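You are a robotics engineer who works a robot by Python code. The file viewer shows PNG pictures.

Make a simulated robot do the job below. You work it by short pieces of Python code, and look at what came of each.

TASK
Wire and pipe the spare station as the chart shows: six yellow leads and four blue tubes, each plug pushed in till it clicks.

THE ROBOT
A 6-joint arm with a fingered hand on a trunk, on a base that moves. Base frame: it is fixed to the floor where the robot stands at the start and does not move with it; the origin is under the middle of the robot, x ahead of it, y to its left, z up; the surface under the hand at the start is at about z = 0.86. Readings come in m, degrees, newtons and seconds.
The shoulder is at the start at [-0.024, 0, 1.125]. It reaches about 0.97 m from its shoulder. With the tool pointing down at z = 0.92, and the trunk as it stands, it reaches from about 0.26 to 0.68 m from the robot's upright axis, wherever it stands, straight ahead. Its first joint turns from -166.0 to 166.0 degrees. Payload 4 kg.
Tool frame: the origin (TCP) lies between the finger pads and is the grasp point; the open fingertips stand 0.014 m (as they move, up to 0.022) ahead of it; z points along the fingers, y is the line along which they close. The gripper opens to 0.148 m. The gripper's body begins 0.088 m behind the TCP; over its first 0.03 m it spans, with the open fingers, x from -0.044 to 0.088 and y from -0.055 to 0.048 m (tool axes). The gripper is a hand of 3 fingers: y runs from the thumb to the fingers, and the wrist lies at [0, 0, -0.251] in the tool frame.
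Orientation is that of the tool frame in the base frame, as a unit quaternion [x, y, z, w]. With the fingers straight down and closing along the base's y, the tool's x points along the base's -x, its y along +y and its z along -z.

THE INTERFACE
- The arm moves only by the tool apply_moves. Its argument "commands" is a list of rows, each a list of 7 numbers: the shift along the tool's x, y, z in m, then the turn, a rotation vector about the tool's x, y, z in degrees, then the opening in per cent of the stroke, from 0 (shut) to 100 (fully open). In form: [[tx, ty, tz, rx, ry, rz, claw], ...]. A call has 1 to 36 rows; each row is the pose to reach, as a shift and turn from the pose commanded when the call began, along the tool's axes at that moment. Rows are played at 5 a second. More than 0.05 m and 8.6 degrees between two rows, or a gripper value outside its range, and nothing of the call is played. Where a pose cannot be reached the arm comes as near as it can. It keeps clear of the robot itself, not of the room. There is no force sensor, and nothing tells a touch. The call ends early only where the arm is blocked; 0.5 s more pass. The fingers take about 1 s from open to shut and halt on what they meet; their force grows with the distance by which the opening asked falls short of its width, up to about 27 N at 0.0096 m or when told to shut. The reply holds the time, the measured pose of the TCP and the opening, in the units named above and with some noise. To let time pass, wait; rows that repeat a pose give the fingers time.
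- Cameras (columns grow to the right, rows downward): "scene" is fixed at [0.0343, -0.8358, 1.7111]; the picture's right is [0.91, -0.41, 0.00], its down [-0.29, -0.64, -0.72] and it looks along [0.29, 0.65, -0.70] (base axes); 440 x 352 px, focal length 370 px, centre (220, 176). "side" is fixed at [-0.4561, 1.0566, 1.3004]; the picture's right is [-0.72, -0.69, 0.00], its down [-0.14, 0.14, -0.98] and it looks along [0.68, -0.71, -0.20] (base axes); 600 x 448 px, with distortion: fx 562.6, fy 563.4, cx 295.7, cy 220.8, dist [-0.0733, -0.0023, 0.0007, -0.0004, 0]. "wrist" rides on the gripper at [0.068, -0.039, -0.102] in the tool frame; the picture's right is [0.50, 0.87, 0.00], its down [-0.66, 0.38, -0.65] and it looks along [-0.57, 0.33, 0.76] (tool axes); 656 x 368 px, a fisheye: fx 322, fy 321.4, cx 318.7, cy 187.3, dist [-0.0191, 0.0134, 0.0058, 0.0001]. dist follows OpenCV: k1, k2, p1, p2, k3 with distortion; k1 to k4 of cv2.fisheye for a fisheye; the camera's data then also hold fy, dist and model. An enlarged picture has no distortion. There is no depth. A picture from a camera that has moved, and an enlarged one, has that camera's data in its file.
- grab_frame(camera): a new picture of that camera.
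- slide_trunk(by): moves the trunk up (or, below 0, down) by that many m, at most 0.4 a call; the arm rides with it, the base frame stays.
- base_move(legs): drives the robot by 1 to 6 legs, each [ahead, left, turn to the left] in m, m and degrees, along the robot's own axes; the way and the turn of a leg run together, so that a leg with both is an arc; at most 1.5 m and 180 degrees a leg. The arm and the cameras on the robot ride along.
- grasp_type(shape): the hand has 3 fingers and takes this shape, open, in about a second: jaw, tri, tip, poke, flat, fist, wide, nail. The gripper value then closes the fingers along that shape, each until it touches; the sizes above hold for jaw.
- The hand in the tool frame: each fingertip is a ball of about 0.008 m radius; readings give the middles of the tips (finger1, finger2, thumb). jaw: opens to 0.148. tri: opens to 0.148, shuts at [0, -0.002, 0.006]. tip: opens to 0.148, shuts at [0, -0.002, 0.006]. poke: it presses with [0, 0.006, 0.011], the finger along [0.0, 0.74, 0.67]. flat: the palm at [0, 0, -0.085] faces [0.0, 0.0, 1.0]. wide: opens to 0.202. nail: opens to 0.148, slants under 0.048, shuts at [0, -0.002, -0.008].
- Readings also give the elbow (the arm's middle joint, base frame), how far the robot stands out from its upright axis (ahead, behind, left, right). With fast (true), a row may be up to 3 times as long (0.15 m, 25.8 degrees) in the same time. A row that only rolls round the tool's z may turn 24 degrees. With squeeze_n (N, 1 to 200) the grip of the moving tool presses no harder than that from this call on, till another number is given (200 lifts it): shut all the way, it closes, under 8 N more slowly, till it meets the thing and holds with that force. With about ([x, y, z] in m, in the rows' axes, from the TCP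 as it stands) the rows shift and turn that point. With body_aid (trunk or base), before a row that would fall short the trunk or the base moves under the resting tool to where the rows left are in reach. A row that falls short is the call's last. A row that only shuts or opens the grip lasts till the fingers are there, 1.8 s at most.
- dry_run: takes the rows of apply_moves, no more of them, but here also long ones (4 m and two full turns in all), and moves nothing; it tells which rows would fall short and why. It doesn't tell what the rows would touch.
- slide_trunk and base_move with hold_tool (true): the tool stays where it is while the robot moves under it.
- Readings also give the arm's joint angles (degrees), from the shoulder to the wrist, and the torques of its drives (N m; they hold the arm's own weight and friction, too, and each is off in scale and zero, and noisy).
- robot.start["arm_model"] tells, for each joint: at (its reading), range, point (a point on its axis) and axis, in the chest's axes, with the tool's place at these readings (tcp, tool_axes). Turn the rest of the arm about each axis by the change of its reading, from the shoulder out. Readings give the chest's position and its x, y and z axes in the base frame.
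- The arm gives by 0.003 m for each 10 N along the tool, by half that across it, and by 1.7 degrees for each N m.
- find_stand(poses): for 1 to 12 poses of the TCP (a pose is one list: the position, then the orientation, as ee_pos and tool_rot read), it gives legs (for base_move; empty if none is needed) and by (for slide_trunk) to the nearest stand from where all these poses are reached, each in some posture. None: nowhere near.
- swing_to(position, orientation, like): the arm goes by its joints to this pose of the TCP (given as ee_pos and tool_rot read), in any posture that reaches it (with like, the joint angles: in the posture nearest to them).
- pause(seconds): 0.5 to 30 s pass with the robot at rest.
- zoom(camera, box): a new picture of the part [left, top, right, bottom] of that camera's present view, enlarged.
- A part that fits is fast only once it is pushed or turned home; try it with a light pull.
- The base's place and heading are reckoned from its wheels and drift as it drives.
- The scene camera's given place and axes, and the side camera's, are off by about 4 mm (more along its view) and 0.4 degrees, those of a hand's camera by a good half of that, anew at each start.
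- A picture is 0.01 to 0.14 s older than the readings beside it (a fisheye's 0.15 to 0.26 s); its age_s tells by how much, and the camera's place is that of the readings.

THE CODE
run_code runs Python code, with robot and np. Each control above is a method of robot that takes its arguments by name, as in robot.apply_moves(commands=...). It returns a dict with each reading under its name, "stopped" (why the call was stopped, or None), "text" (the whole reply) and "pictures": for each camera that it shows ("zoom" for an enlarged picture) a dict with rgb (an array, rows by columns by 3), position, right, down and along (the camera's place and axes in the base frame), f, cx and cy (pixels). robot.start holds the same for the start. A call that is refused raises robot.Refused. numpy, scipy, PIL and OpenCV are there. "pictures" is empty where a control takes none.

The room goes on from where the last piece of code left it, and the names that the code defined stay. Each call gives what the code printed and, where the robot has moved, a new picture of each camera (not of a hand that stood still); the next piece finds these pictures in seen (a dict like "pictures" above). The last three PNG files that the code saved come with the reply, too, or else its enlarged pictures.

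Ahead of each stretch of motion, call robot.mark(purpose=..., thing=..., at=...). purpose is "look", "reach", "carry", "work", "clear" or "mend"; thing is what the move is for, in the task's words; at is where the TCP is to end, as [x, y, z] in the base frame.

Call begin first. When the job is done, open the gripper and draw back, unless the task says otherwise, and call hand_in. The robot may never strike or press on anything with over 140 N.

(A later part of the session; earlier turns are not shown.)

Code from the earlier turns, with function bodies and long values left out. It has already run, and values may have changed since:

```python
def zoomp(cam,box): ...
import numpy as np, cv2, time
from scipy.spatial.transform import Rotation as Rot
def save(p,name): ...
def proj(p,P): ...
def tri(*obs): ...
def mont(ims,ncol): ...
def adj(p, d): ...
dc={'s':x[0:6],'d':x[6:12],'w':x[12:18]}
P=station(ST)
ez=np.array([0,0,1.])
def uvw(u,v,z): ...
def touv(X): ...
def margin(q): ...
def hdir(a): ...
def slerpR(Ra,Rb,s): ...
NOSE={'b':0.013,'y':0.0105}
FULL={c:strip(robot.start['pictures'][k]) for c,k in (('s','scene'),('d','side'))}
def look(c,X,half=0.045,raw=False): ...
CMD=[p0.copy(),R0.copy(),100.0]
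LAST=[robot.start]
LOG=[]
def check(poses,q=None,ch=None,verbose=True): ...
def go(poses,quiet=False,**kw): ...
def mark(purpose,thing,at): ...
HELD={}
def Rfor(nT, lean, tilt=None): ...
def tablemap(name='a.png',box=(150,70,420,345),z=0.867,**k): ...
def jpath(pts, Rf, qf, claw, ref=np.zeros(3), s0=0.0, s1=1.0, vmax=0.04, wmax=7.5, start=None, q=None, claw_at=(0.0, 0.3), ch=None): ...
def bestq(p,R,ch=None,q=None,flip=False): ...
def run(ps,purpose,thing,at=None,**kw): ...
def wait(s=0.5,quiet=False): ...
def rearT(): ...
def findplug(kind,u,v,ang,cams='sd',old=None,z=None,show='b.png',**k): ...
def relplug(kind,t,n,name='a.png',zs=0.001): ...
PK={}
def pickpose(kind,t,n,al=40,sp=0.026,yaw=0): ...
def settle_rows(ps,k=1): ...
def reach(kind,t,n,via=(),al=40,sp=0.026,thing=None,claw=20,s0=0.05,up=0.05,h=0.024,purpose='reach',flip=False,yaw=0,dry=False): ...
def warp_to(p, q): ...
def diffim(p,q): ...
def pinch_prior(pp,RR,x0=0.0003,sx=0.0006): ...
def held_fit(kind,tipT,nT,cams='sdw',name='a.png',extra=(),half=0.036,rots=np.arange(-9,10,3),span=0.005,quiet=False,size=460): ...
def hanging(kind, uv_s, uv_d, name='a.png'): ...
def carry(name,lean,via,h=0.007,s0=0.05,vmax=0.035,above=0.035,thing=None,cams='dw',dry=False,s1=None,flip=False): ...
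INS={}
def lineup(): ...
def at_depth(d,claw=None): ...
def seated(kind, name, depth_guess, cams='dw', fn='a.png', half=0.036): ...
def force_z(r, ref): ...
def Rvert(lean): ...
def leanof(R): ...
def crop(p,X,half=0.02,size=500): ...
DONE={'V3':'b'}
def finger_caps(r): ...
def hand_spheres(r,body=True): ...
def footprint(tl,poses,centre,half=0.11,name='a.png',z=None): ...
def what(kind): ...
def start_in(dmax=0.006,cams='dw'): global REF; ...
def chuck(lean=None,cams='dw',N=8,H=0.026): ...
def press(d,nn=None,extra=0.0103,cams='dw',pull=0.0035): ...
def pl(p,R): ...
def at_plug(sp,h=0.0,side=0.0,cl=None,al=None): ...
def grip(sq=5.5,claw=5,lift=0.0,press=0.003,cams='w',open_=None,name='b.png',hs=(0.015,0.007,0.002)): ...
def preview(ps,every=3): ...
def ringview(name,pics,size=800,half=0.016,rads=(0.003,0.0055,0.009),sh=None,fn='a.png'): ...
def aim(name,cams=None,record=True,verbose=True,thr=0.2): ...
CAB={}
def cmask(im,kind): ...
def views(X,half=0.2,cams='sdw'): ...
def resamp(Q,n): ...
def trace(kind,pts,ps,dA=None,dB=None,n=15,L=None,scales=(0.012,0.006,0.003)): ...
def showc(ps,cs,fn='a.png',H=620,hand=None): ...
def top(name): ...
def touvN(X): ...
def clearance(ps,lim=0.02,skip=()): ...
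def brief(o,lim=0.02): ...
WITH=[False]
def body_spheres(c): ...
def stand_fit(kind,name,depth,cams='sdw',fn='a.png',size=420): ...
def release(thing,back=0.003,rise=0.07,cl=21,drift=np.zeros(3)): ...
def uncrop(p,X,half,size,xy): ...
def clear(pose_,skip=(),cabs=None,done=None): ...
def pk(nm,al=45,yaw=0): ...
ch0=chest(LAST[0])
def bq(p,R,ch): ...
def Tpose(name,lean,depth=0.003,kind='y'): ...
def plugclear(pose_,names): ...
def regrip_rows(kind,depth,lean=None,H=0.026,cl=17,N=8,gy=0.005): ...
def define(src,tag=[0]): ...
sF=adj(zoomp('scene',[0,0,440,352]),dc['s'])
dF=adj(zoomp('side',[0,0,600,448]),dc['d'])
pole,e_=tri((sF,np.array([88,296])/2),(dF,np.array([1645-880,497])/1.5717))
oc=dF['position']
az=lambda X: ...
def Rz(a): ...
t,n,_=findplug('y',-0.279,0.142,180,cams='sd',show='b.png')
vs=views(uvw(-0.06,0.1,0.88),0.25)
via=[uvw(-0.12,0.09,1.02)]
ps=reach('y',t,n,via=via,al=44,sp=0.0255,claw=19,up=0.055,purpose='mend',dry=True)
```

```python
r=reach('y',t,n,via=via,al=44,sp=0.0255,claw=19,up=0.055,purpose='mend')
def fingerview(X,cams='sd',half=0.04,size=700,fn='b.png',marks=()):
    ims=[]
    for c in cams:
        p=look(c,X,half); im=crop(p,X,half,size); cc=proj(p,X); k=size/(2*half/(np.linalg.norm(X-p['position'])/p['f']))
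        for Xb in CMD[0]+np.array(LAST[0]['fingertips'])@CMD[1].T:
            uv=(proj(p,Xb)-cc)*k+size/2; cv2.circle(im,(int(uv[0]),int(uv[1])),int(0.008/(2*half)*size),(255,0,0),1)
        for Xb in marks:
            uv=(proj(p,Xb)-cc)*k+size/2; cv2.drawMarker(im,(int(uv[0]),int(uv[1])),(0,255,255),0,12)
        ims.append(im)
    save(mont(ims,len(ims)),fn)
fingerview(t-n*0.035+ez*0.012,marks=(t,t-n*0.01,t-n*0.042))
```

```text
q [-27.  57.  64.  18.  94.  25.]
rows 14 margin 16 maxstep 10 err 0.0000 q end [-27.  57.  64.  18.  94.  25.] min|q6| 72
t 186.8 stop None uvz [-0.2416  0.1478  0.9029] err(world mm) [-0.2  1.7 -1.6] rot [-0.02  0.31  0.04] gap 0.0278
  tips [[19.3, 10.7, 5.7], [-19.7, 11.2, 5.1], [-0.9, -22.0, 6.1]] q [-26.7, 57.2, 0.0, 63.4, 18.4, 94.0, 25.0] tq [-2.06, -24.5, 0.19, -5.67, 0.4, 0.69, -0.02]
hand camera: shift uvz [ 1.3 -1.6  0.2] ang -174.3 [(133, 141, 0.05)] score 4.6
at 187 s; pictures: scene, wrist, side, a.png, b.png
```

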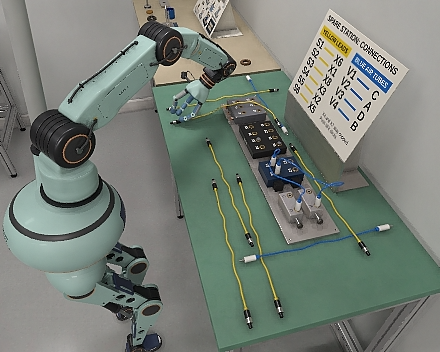

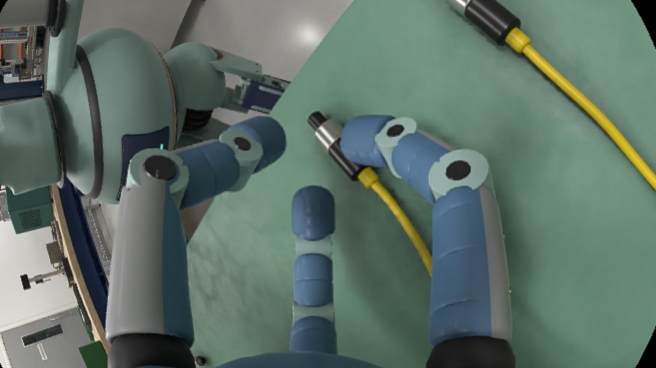

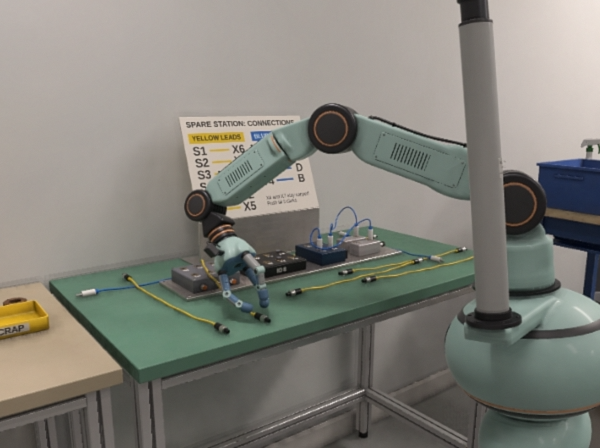

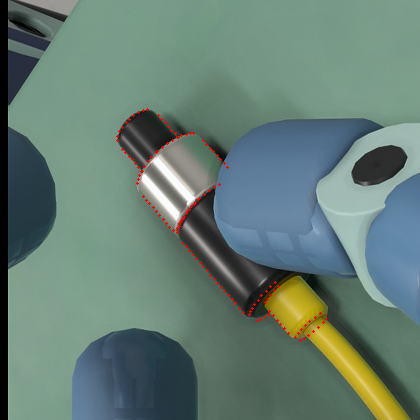

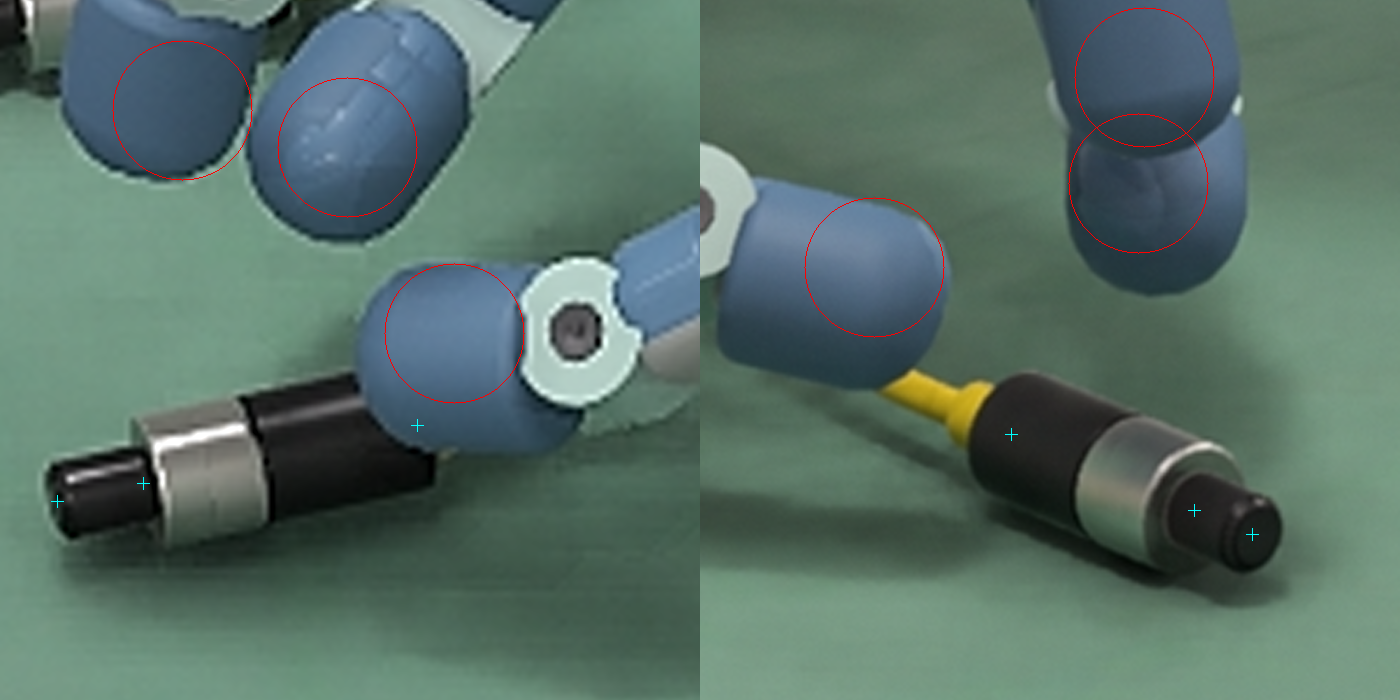

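```python
PK['t2']=PK['t']+(PK['t2']-PK['t'])*0.6
def grip(sq=5.5,claw=5,lift=0.0,press=0.003,seat=0.0055,cams='w',open_=None,name='b.png',hs=(0.015,0.007,0.002)):
    kind=PK['kind']; t=PK['t2']; n=PK['n2']; pg,R,pin,nh=pickpose(kind,t,n,PK['al'],PK['sp'],PK['yaw']); op=CMD[2] if open_ is None else open_; ref=LOG[-1]
    ps=[(pg+ez*h,R,op) for h in hs]+[(pg-ez*0.0005,R,op),(pg-ez*(press-0.0005),R,claw),(pg-ez*(press+0.001),R,claw),(pg-ez*seat,R,claw)]
    r=run(ps,PK['purpose'],PK['thing'],squeeze_n=sq)
    if r is None: return
    print('table force',force_z(r,ref)); tT=R.T@(t-pg+ez*0.001); nT=R.T@n
    if lift:
        mark('carry' if PK['purpose']!='mend' else 'mend',PK['thing'],pg+ez*lift); r=go([(pg+ez*lift*k,R,claw) for k in (0.0,0.35,0.7,0.95,1.0)])
    return held_fit(kind,tT,nT,cams=cams,name=name,size=600)
tT,nT=grip(lift=0.02,cams='sdw')
```

```text
rows 7 margin 23 maxstep 2 err 0.0000 q end [-26.  59.  64.  18.  91.  24.] min|q6| 91
t 189.2 stop None uvz [-0.2438  0.1445  0.8774] err(world mm) [ 0.5 -0.3  2.3] rot [-0.08 -0.2   0.04] gap 0.0146
  tips [[13.5, 6.0, 4.9], [-13.5, 4.9, 5.3], [-0.5, -11.3, 3.6]] q [-26.4, 58.8, 0.0, 64.6, 18.2, 90.7, 24.3] tq [-1.79, -22.38, -0.04, -5.15, 0.3, 0.37, 0.05]
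table force [ 1.  -0.1  3.2]
t 190.5 stop None uvz [-0.2448  0.1442  0.9015] err(world mm) [-0.5 -0.5  0.9] rot [-0.19 -0.3  -0.  ] gap 0.0129
  tips [[14.1, 5.5, 5.3], [-12.3, 5.0, 5.1], [-0.4, -9.3, 3.7]] q [-26.6, 56.0, 0.0, 65.7, 18.3, 92.2, 25.0] tq [-1.43, -23.74, 0.27, -5.42, 0.33, 0.86, 0.02]
tip [  0.4 -16.4  32.9] alpha 41.3 side 0.4 tilt 87.2 sp 26.3 off [ 0.1 -0.4 -0.4] [(139, 140, 0.01), (145, 151, 0.08), (106, 121, 0.06)] score [4.0, 4.2, 4.4] shifts [[-0.9, 1.0, 0.6], [0.1, -0.9, 0.3], [-0.0, -0.0, 0.0]]
at 191 s; pictures: scene, wrist, side, b.png
```

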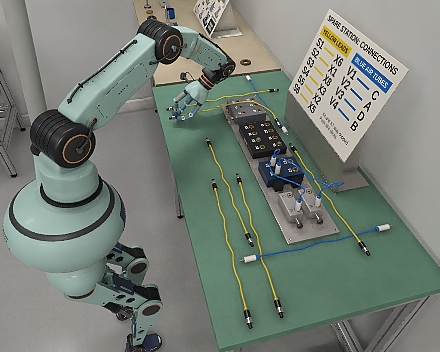

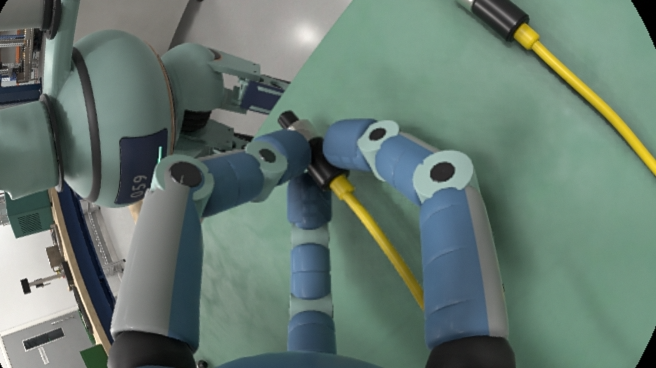

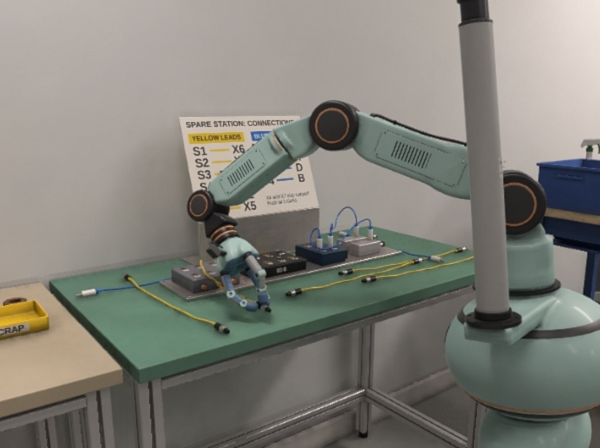

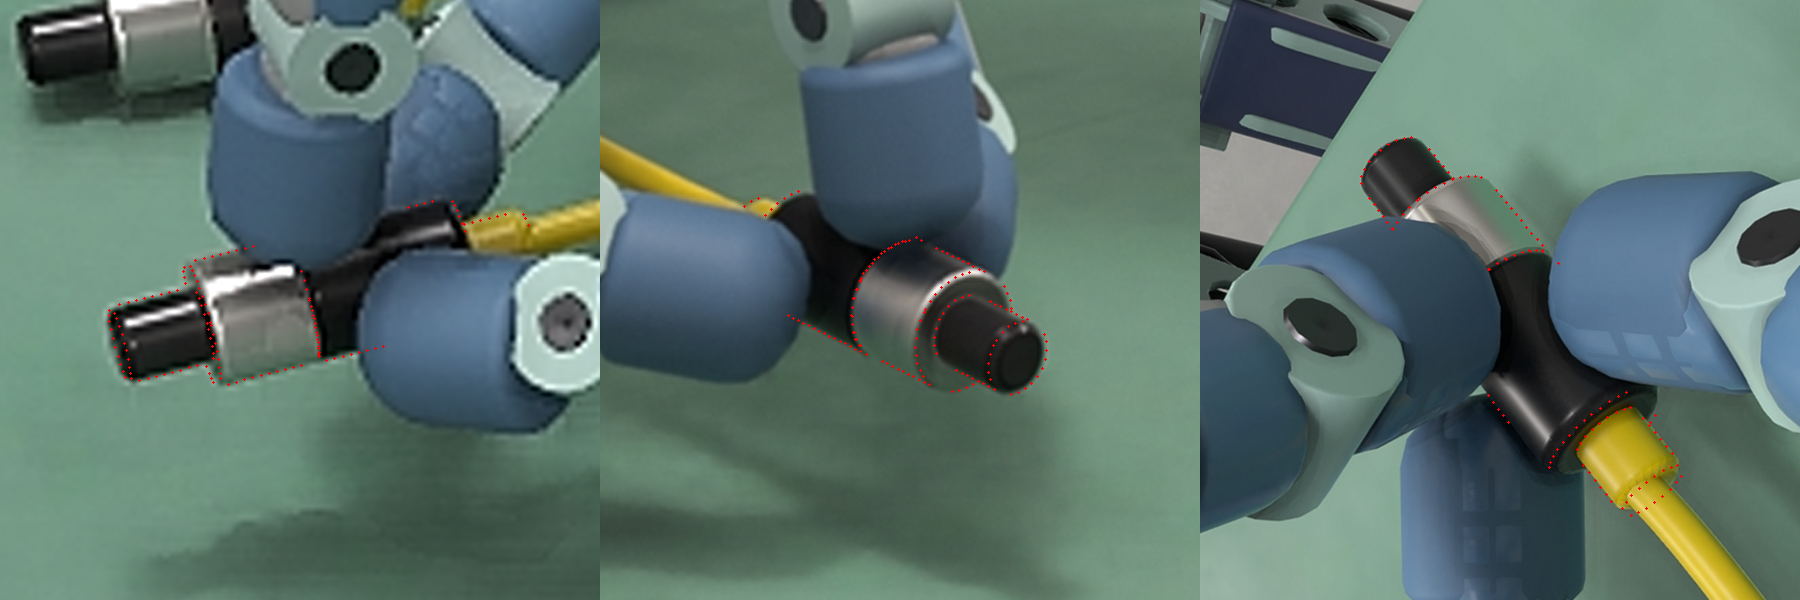

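```python
CAB.pop('Y1',None); WITH[0]=True
def liftpath(pts,lean,s0=0.05,s1=2,vmax=0.04,flip=False):
    C=rearT(); Rf=Rfor(HELD['n'],lean); k=s1-1 if isinstance(s1,int) else -1; qf=bestq(pts[k]-Rf@C,Rf,flip=flip); print('q',None if qf is None else qf.round(0))
    return jpath(pts,Rf,qf,CMD[2],ref=C,s0=s0,s1=s1,vmax=vmax)
pts=[uvw(-0.215,0.14,0.98),uvw(-0.11,0.11,1.13),uvw(0.01,0.065,1.24),uvw(0.02,0.05,1.315),uvw(-0.1,0.06,1.33),uvw(-0.22,0.09,1.31)]
for lean in (240,250):
    ps=liftpath(pts,lean,s1=3); ok,qs,st=check(ps); _=clearance(ps); print(qs[::3].round(0))
preview(ps)
```

```text
q [ -6.  15.  80.  36.  51. -62.]
rows 25 margin 21 maxstep 8 err 0.0000 q end [-23. -17. 109.  21.  45. -39.] min|q6| 45
clear mm(row): 
[[-26.  55.  66.  18.  94.  25.]
 [-23.  39.  76.  22.  87.  11.]
 [-18.  28.  81.  25.  79.  -7.]
 [-14.  21.  85.  29.  69. -26.]
 [-10.  17.  85.  33.  58. -45.]
 [ -5.  15.  79.  35.  52. -61.]
 [ -5.   9.  76.  32.  60. -55.]
 [-13.  -8.  97.  28.  53. -49.]
 [-23. -17. 109.  21.  45. -39.]]
q [ -3.  19.  74.  39.  60. -72.]
rows 26 margin 21 maxstep 10 err 0.0000 q end [-18. -15. 107.  31.  53. -56.] min|q6| 53
clear mm(row): 
[[-26.  55.  66.  18.  94.  25.]
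 [-23.  40.  75.  22.  89.  10.]
 [-18.  31.  79.  26.  82.  -9.]
 [-14.  24.  81.  30.  75. -29.]
 [ -9.  20.  81.  34.  67. -49.]
 [ -4.  20.  76.  39.  61. -68.]
 [ -2.  19.  61.  36.  71. -64.]
 [ -7.   0.  87.  36.  63. -64.]
 [-17. -13. 105.  32.  54. -57.]]
0 tip [-0.278  0.141  0.909] nose az -175 pitch -3 hand lean 6/46 low 0.902 cam [-0.201  0.222  1.027]
3 tip [-0.255  0.131  0.992] nose az -173 pitch -12 hand lean 351/39 low 0.987 cam [-0.199  0.177  1.138]
6 tip [-0.212  0.12   1.042] nose az -172 pitch -26 hand lean 329/33 low 1.043 cam [-0.192  0.124  1.203]
9 tip [-0.157  0.109  1.082] nose az -173 pitch -44 hand lean 302/31 low 1.091 cam [-0.181  0.076  1.239]
12 tip [-0.092  0.096  1.119] nose az -175 pitch -64 hand lean 275/33 low 1.133 cam [-0.159  0.034  1.254]
15 tip [-0.006  0.072  1.168] nose az -178 pitch -85 hand lean 254/40 low 1.181 cam [-0.107 -0.006  1.268]
18 tip [0.01  0.051 1.271] nose az -112 pitch -90 hand lean 249/41 low 1.283 cam [-0.098 -0.03   1.36 ]
21 tip [-0.107  0.061  1.28 ] nose az -112 pitch -90 hand lean 249/41 low 1.292 cam [-0.215 -0.02   1.37 ]
24 tip [-0.209  0.086  1.263] nose az -112 pitch -90 hand lean 249/41 low 1.276 cam [-0.317  0.005  1.353]
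25 tip [-0.22  0.09  1.26] nose az -112 pitch -90 hand lean 249/41 low 1.272 cam [-0.328  0.009  1.35 ]
at 191 s; pictures: none, as the robot has not moved
```

```python
ps=liftpath(pts,243,s1=3,vmax=0.035); r=run(ps,'mend','yellow lead for X1-S2')
wait(0.5,True); tT,nT=held_fit('y',tT,nT,cams='w',name='b.png')
```

```text
q [ -5.  16.  79.  37.  54. -65.]
rows 27 margin 21 maxstep 8 err 0.0000 q end [-22. -16. 108.  25.  47. -44.] min|q6| 47
t 196.2 stop None uvz [-0.225   0.0816  1.2975] err(world mm) [-0.8  0.2  2. ] rot [ 0.14 -0.05 -0.11] gap 0.0137
  tips [[12.4, 5.8, 4.6], [-12.3, 5.0, 5.1], [-0.4, -9.2, 3.6]] q [-21.6, -16.6, 0.0, 108.4, 24.8, 47.4, -44.3] tq [-0.9, -6.37, -0.04, -7.94, 0.41, -0.38, 0.07]
tip [  2.  -17.6  31.6] alpha 46.3 side 2.8 tilt 5.6 sp 26.2 off [0.2 0.6 0.6] [(109, 115, 0.06)] score [4.3] shifts [[0.0, -0.0, -0.0]]
at 197 s; pictures: scene, wrist, side, b.png
```

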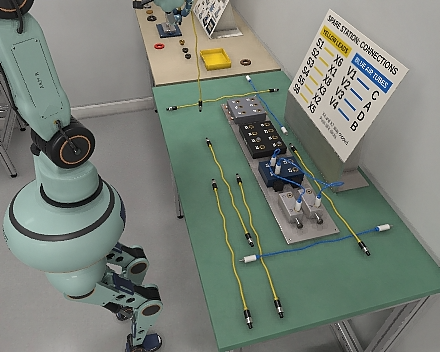

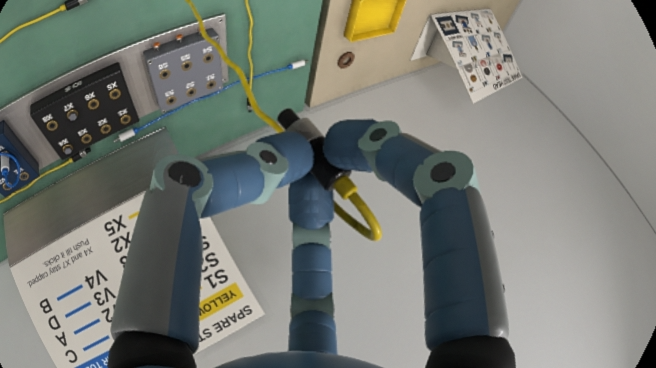

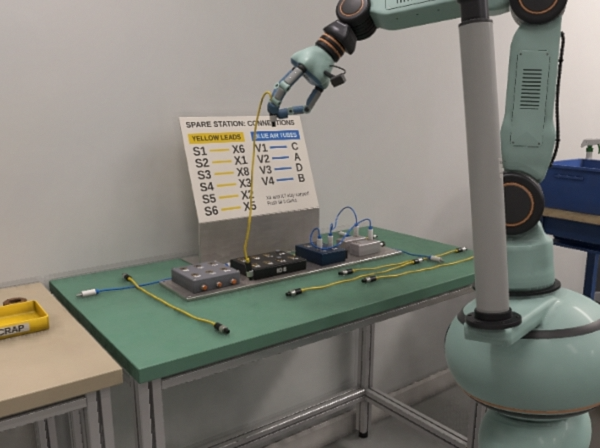

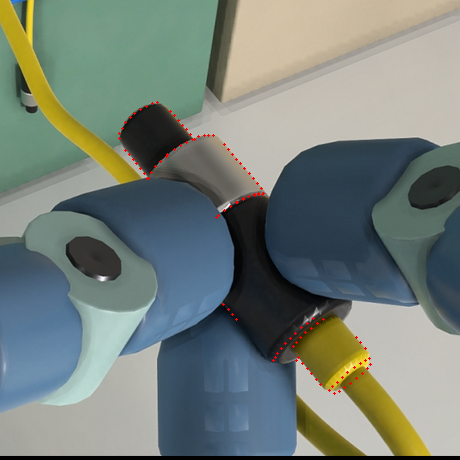

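```python
sa=adj(FULL['s'],dc['s']); da=adj(FULL['d'],dc['d'])
Hh,e_=tri((sa,np.array([200.,106])),(da,np.array([249.5,270.]))); print(touv(Hh).round(3),e_)
ps_=[look(c,Hh,0.06) for c in 'sd']; save(mont([crop(p,Hh,0.06,600) for p in ps_],2),'a.png')
```

```text
[-0.165  0.116  0.945] [0.6, 0.6]
at 200 s; pictures: a.png
```

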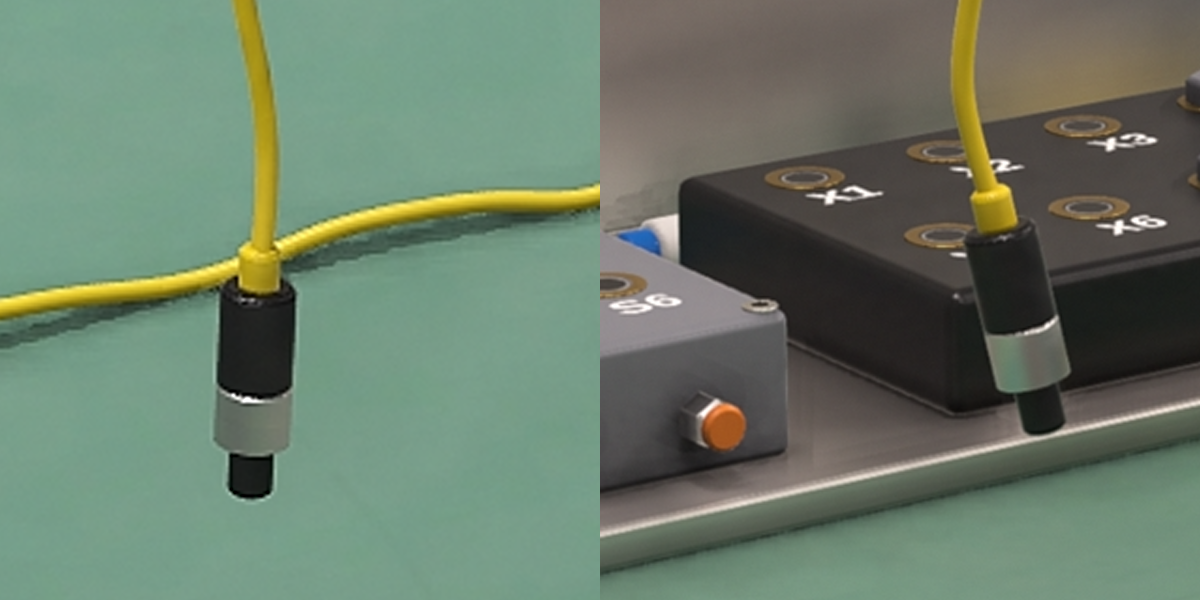

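```python
via=[uvw(-0.29,0.075,1.252),uvw(-0.215,0.045,1.212),uvw(-0.10,0.015,1.165),uvw(0.0,0.0,1.08)]
ps=carry('X1',238,via,s0=0.15,dry=True); b_=clearance(ps); ok,qs,st=check(ps,verbose=False)
if ok and st<15: r=carry('X1',238,via,s0=0.15,cams='dw',thing='yellow lead plug')
```

```text
q [   3.   38.   96.   87.   32. -125.]
rows 19 margin 20 maxstep 13 err 0.0000 q end [   3.   38.   96.   87.   32. -125.] min|q6| 32
clear mm(row): X 6(18)
q [   3.   38.   96.   87.   32. -125.]
rows 19 margin 20 maxstep 13 err 0.0000 q end [   3.   38.   96.   87.   32. -125.] min|q6| 32
t 204.5 stop None uvz [ 0.0554 -0.0088  0.9426] err(world mm) [-0.7  0.3  0.5] rot [-0.23 -0.05  0.27] gap 0.0142
  tips [[14.0, 6.0, 4.5], [-12.3, 5.0, 5.1], [-0.4, -9.2, 3.6]] q [2.6, 37.7, 0.0, 96.1, 86.1, 31.6, -124.8] tq [-0.62, -21.83, 0.34, -5.9, 0.54, 0.39, -0.03]
tip [  2.7 -17.9  32.1] alpha 46.3 side 4.0 tilt 1.1 sp 26.8 off [0.1 0.7 0.7] [(108, 120, 0.09), (118, 123, 0.07)] score [3.6, 3.9] shifts [[-0.6, -0.8, 0.4], [0.0, -0.0, 0.0]]
[('d', 0.85, [0.0, 0.0, -0.1], [-1.3, -0.1, 7.3]), ('w', 0.91, [-0.1, 0.2, -0.0], [-0.6, 0.5, 6.8])]
tip - socket (u,v,z mm) [-1.59 -0.02  7.4 ] sd [0.22 0.13 0.14]
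at 205 s; pictures: scene, wrist, side, a.png
```

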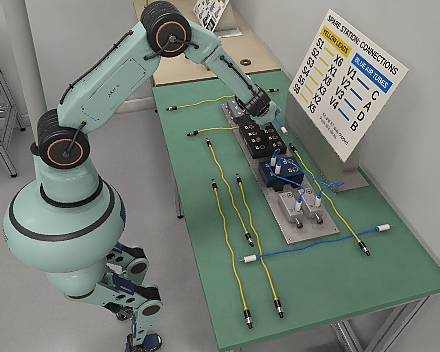

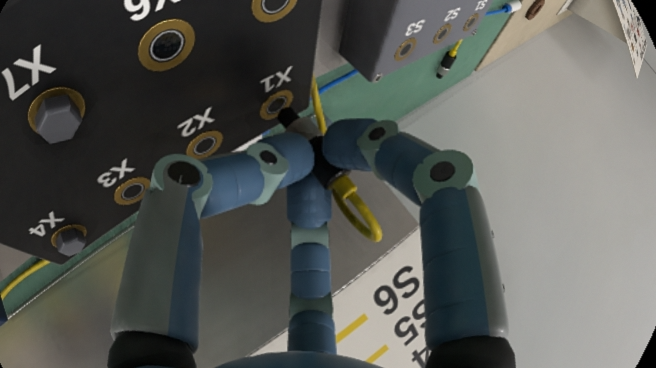

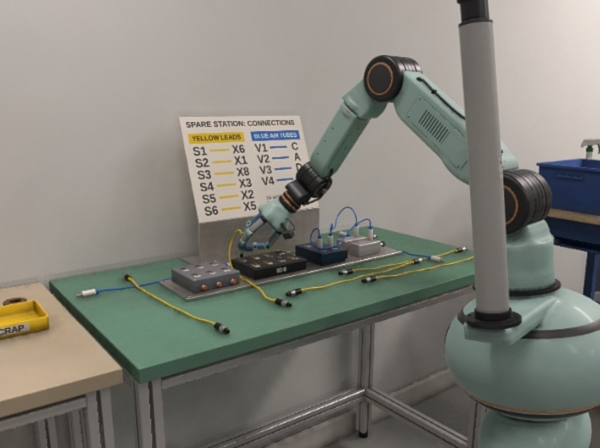

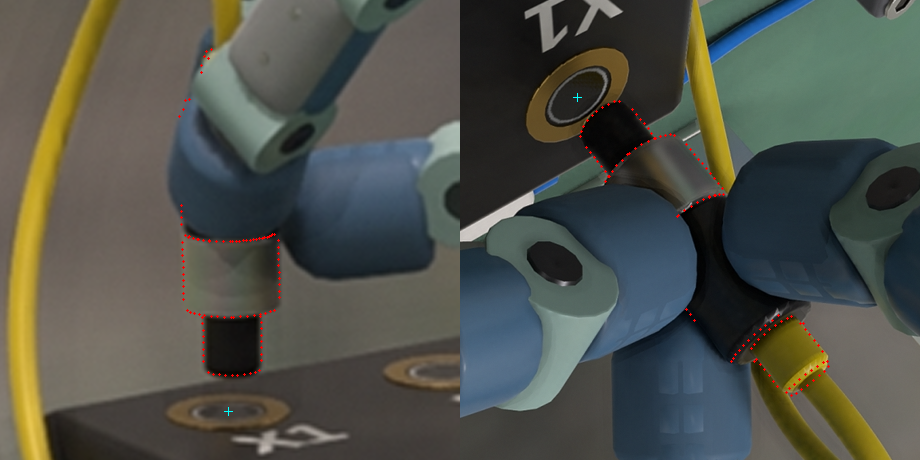

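```python
HELD['e']=HELD['e']-hdir(238)*0.0003
e=start_in(dmax=0.005); WITH[0]=False
```

```text
rows 7 margin 43 maxstep 3 err 0.0000 q end [   2.   39.   97.   90.   31. -129.] min|q6| 31
t 206.8 stop None uvz [ 0.0567 -0.0083  0.9324] err(world mm) [-0.1  0.4  2.5] rot [-0.    0.2   0.13] gap 0.0129
  tips [[14.0, 6.7, 5.3], [-12.0, 5.8, 4.9], [-0.8, -7.8, 3.5]] q [2.3, 38.7, 0.0, 96.3, 89.0, 30.8, -128.3] tq [-0.68, -18.68, -0.27, -4.33, 0.11, 0.17, 0.02]
force [ 0.3 -0.2  3.9]
tip [  2.3 -17.3  31.4] alpha 46.6 side 3.4 tilt 0.7 sp 25.9 off [0.2 0.7 0.8] [(110, 116, 0.1), (116, 124, 0.06)] score [3.6, 2.8] shifts [[-0.1, -0.8, 1.1], [0.0, -0.0, -0.0]]
[('d', 0.66, [-0.0, -0.0, -0.1], [0.8, -0.7, -2.7]), ('w', 0.76, [-0.4, -0.2, -0.8], [1.3, 0.3, -3.1])]
tip - socket (u,v,z mm) [ 0.03  0.01 -2.4 ] sd [0.22 0.13 0.14]
at 207 s; pictures: scene, wrist, side, a.png
```

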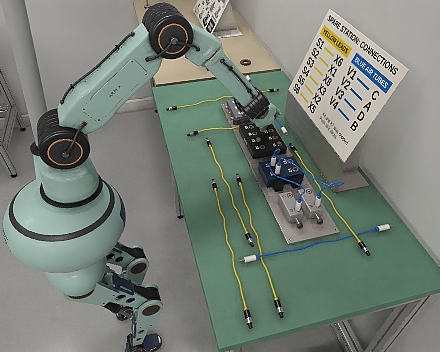

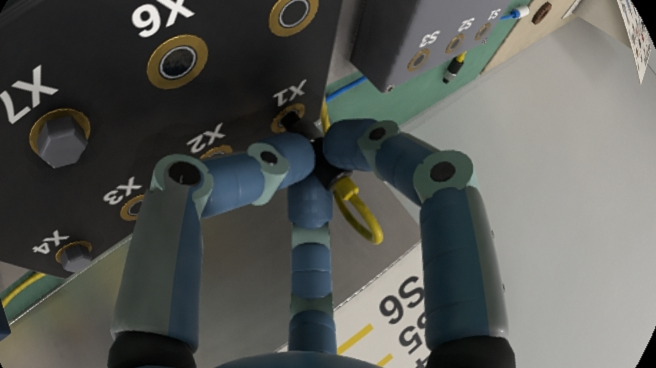

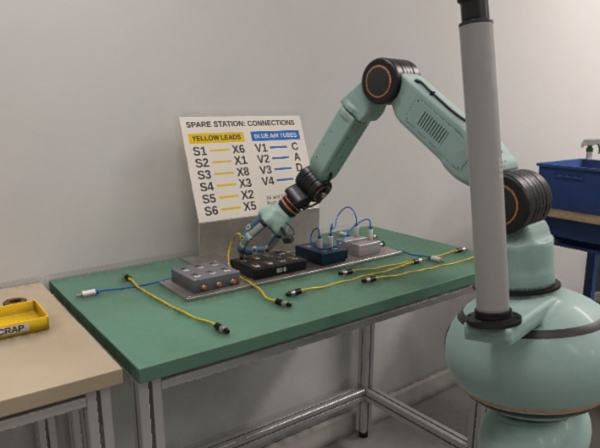

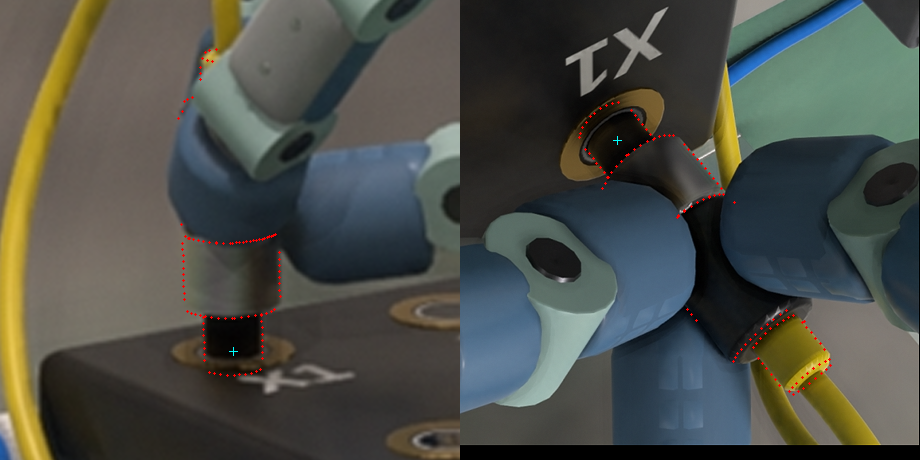

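```python
mark('work','yellow lead plug in X1',CMD[0]); r=go([(CMD[0]+ez*0.0005,CMD[1],13)])
wait(0.5,True); d,nn=stand_fit('y','X1',0.0022,cams='dw',size=700)
```

```text
t 207.9 stop None uvz [ 0.0561 -0.0084  0.9299] err(world mm) [-0.7  0.4 -0.5] rot [-0.2   0.28  0.09] gap 0.0173
  tips [[14.1, 6.8, 6.0], [-15.5, 7.5, 6.1], [0.3, -11.5, 4.3]] q [2.3, 38.8, 0.0, 96.3, 88.9, 30.7, -128.2] tq [-0.41, -21.56, 0.24, -5.78, 0.32, 0.44, 0.03]
depth 2.32 top leans (u,v deg) [2.9 1.9] [(86, 96, 0.09), (160, 160, 0.09)] [[-0.0, -0.0, 0.0], [0.4, 0.6, -0.8]]
at 208 s; pictures: scene, wrist, side, a.png
```

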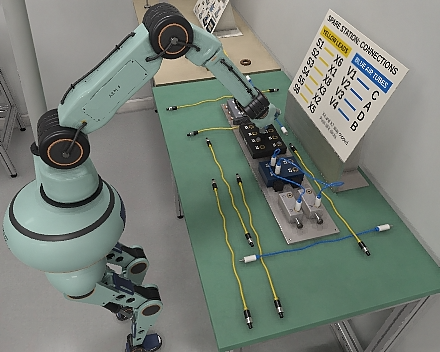

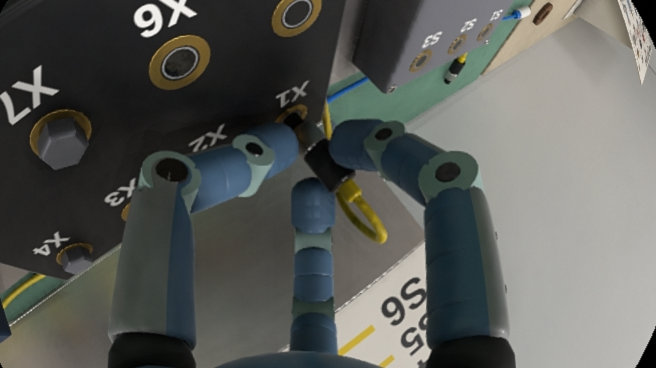

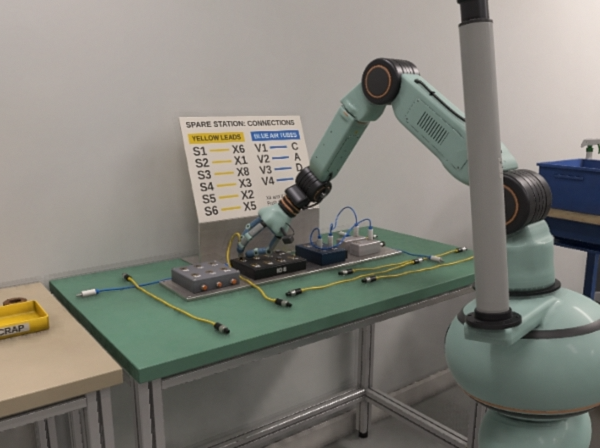

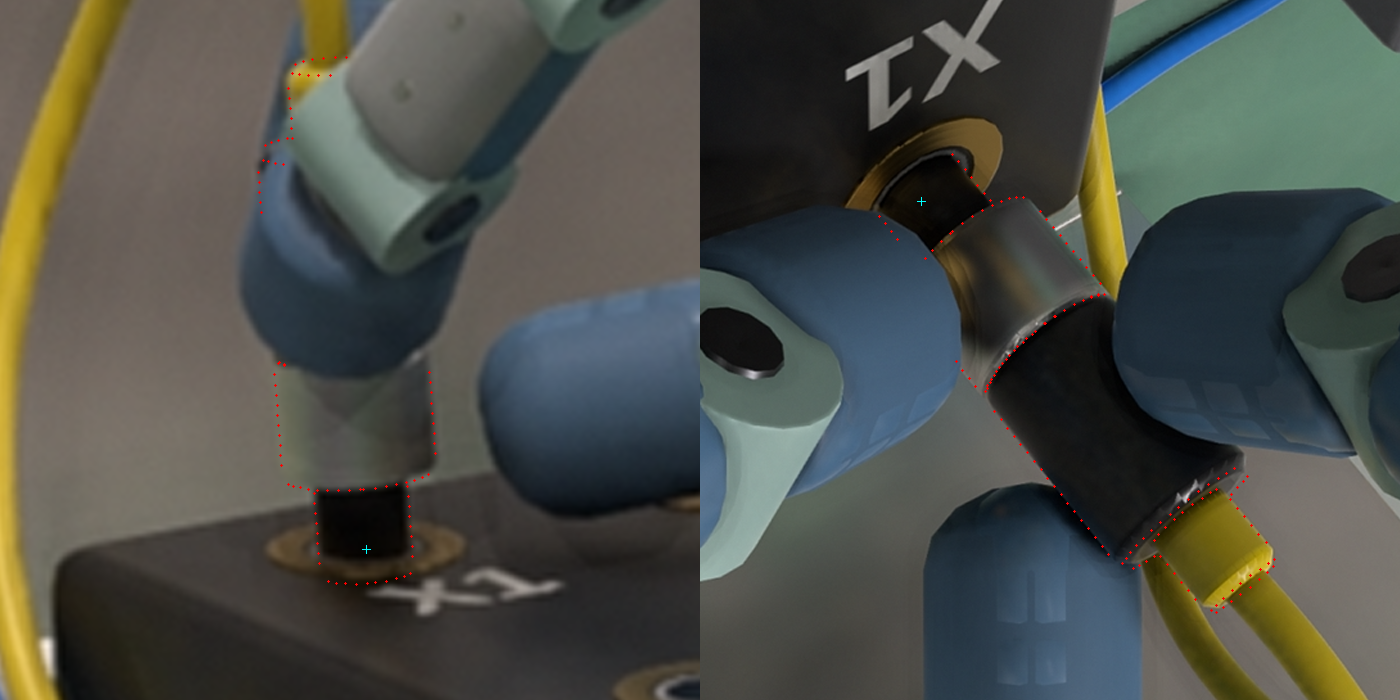

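```python
def regrip_rows(kind,depth,lean=None,H=0.026,cl=17,N=8,off=np.zeros(3),rise=0.0005):
    Pn=P[INS['name']]; S0=Pn+(INS['S0']-Pn)*0.5+off; R0_=CMD[1]; lean=leanof(R0_) if lean is None else lean; RE=Rvert(lean); zf=Pn[2]+NOSE[kind]-depth
    o=R0_.T@(S0-CMD[0]); d=R0_.T@ez; g0=o+d*(0.005-o[2])/d[2]; rows=[(CMD[0]+ez*rise,R0_,cl)]; h0=(rows[0][0]+R0_@g0)[2]
    print('g0',(g0*1000).round(1),'h0 %.1f'%((h0-zf)*1000))
    for k in range(1,N+1):
        s=k/N; s2=min(1,s*2.5); Rk=slerpR(R0_,RE,0.6*s+0.4*s*s*(3-2*s)); al=np.arccos(np.clip(-Rk[2,2],-1,1)); Sk=S0+(Pn-S0)*s
        g=np.array([g0[0]*(1-s2),g0[1]*(1-s2)+s2*0.004*(al/0.7)**2,0.005]); X=np.array([Sk[0],Sk[1],h0+(zf+H-h0)*s2]); rows.append((X-Rk@g,Rk,cl))
    INS.update(Rv=RE,pv=rows[-1][0].copy(),d0=depth); return rows
def chuck(lean=None,cams='dw',N=8,H=0.026,**k):
    kind=HELD['kind']; name=HELD['name']; d=0.0023; ps=regrip_rows(kind,d,lean=lean,N=N,H=H,**k)
    r=run(ps,'work',what(kind)+' in '+name)
    if r is None: return
    INS['ref']=LOG[-1]; r=go([(CMD[0],CMD[1],2)]*2,squeeze_n=20)
    return stand_fit(kind,name,d,cams=cams,size=520)
d,nn=chuck(240,cams='sdw',N=9,off=-nn*[1,1,0]*0.035,rise=0.001)
```

```text
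g0 [-0.7 12.8  5. ] h0 29.0
rows 10 margin 43 maxstep 18 err 0.0000 q end [ -9.  54.  48.  -1.  70. -41.] min|q6| 28
t 211.1 stop None uvz [ 0.0613 -0.0011  0.9402] err(world mm) [-0.9 -0.9  1. ] rot [-0.12 -0.32  0.04] gap 0.0269
  tips [[17.8, 9.8, 6.3], [-17.7, 10.5, 6.0], [-0.9, -20.2, 5.1]] q [-9.3, 53.7, 0.0, 48.7, -1.4, 69.9, -41.2] tq [-0.88, -24.75, 0.05, -6.74, -0.07, 0.13, -0.03]
t 212.4 stop None uvz [ 0.0613 -0.001   0.9398] err(world mm) [-0.9 -0.8  0.6] rot [ 0.07 -0.15  0.04] gap 0.0107
  tips [[11.8, 6.0, 6.1], [-12.0, 6.8, 6.5], [-0.2, -10.9, 5.1]] q [-9.3, 53.7, 0.0, 48.8, -1.3, 69.8, -41.2] tq [-1.21, -25.81, 0.06, -6.53, 0.0, 0.17, 0.08]
depth 1.62 top leans (u,v deg) [1.2 2.7] [(51, 51, 0.01), (122, 130, 0.1), (103, 107, 0.08)] [[0.0, 0.0, 0.0], [0.0, 0.0, -0.0], [0.2, -0.8, -1.2]]
at 212 s; pictures: scene, wrist, side, a.png
```

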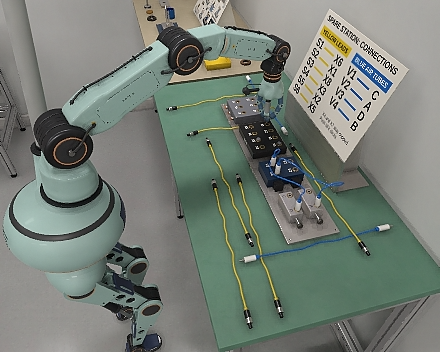

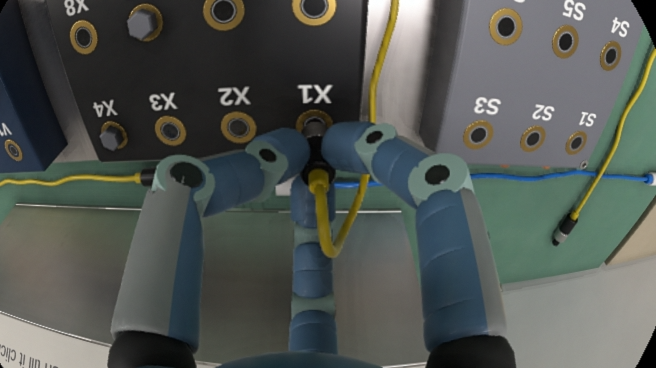

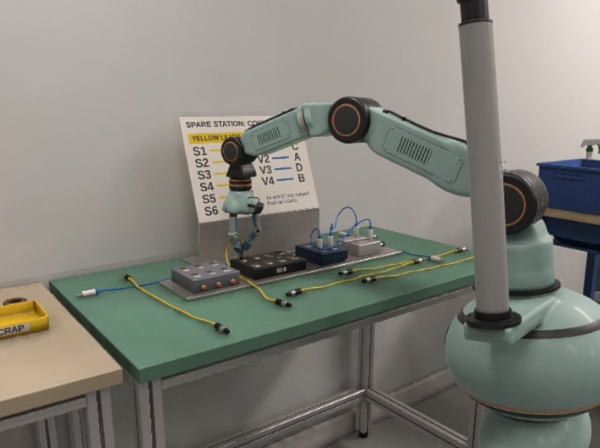

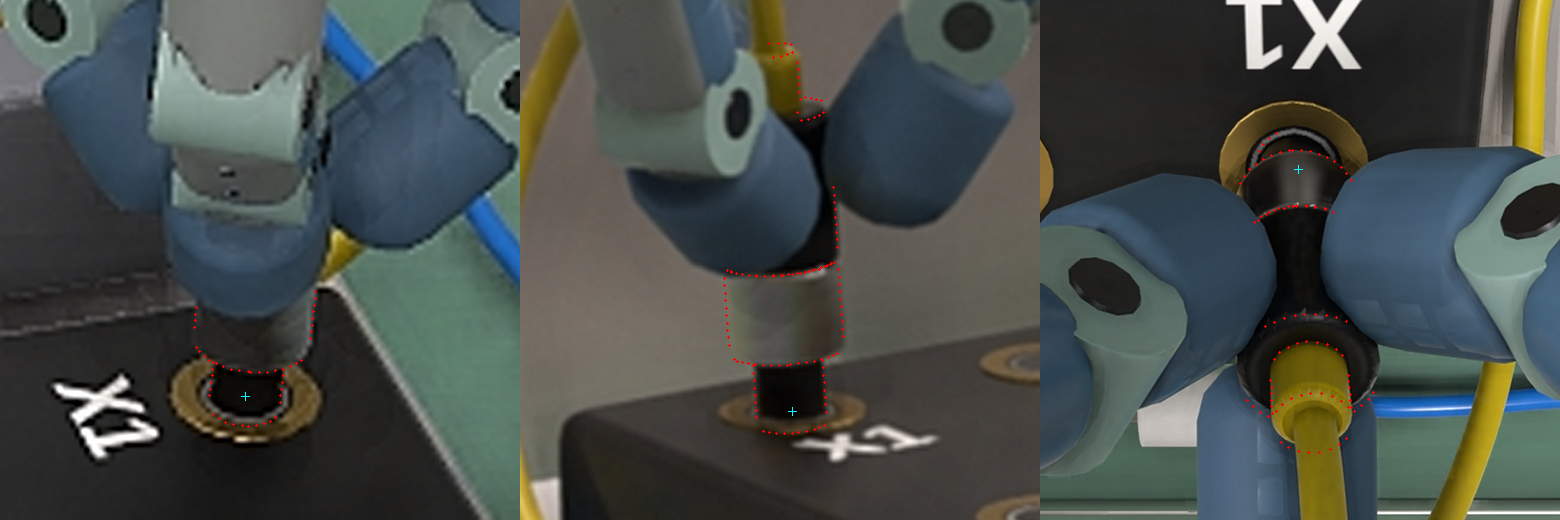

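```python
res_=press(d,nn,cams='sdw')
```

```text
t 213.9 stop None uvz [ 6.050e-02 -6.000e-04  9.289e-01] err(world mm) [-1.   0.6  8.4] rot [ 0.17 -0.55  0.04] gap 0.0112
  tips [[11.4, 6.1, 5.2], [-12.1, 5.7, 5.2], [0.2, -9.8, 4.6]] q [-9.2, 54.3, 0.0, 49.4, -1.3, 68.3, -41.3] tq [-0.67, -16.13, 0.07, -2.26, 0.16, 0.06, 0.03]
push force [-0.2 -0.6 13. ] hand moved 10.9
depth 10.02 top leans (u,v deg) [0.6 2.2] [(27, 28, 0.01), (82, 84, 0.11), (89, 99, 0.12)] [[0.0, -0.0, -0.0], [0.0, 0.0, 0.0], [-2.3, 0.0, -3.4]]
t 215.2 stop None uvz [ 6.310e-02 -4.000e-04  9.311e-01] err(world mm) [ 1.6  0.4 -2.9] rot [ 0.07 -0.15  0.04] gap 0.0089
  tips [[12.2, 5.9, 6.3], [-11.1, 6.3, 5.5], [-0.4, -11.7, 4.3]] q [-9.2, 54.1, 0.0, 49.2, -1.3, 69.0, -41.3] tq [-0.77, -32.04, 0.1, -10.94, -0.03, 0.01, 0.0]
pull force [ -0.6  -0.  -11. ]
depth 10.50 top leans (u,v deg) [4.8 0.2] [(40, 43, 0.03), (110, 115, 0.03), (98, 111, 0.15)] [[-0.0, 0.0, 0.0], [0.0, 0.0, -0.0], [-0.9, 0.7, -0.2]]
at 215 s; pictures: scene, wrist, side, a.png
```

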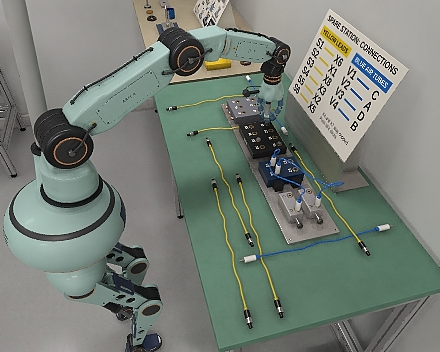

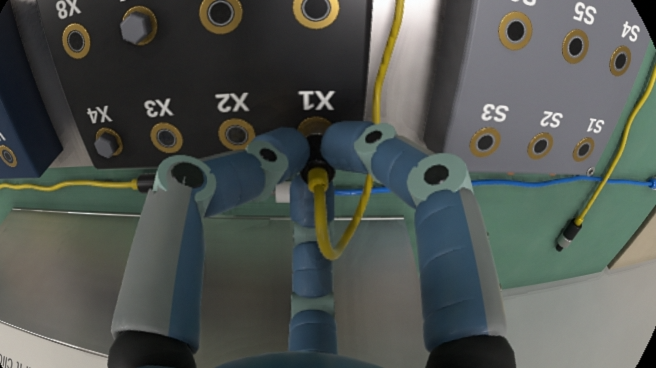

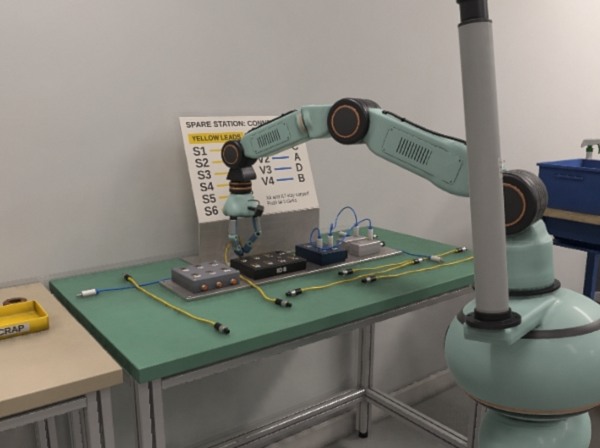

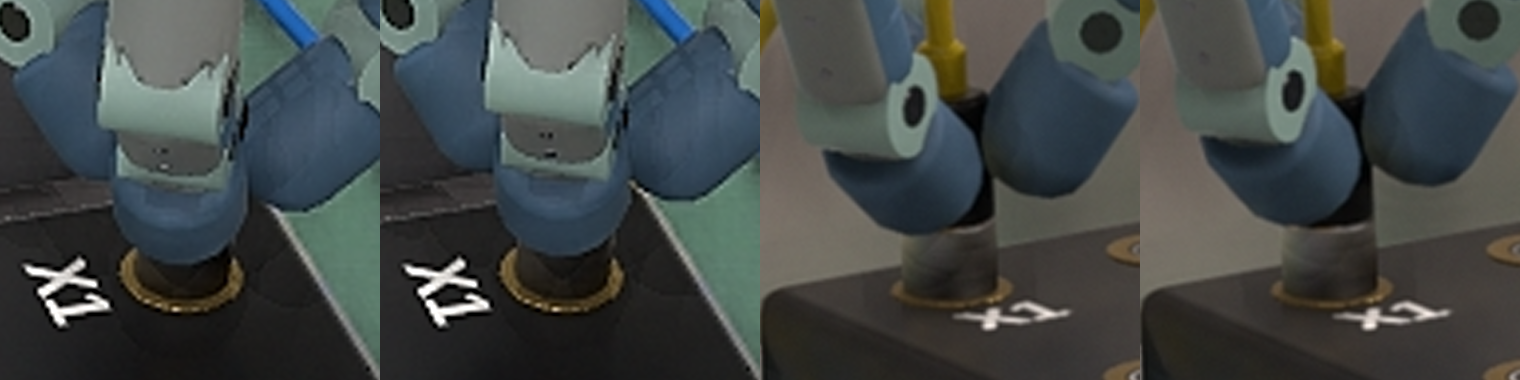

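```python
DONE['X1']='y'
r=release('yellow lead plug in X1',rise=0.075)
sc6=tablemap('a.png',ur=(-0.33,0.2),vr=(-0.3,0.44),res=0.0006)
```

```text
rows 5 margin 36 maxstep 5 err 0.0000 q end [ -9.  51.  43.  -1.  79. -41.] min|q6| 69
at 217 s; pictures: scene, wrist, side, a.png
```

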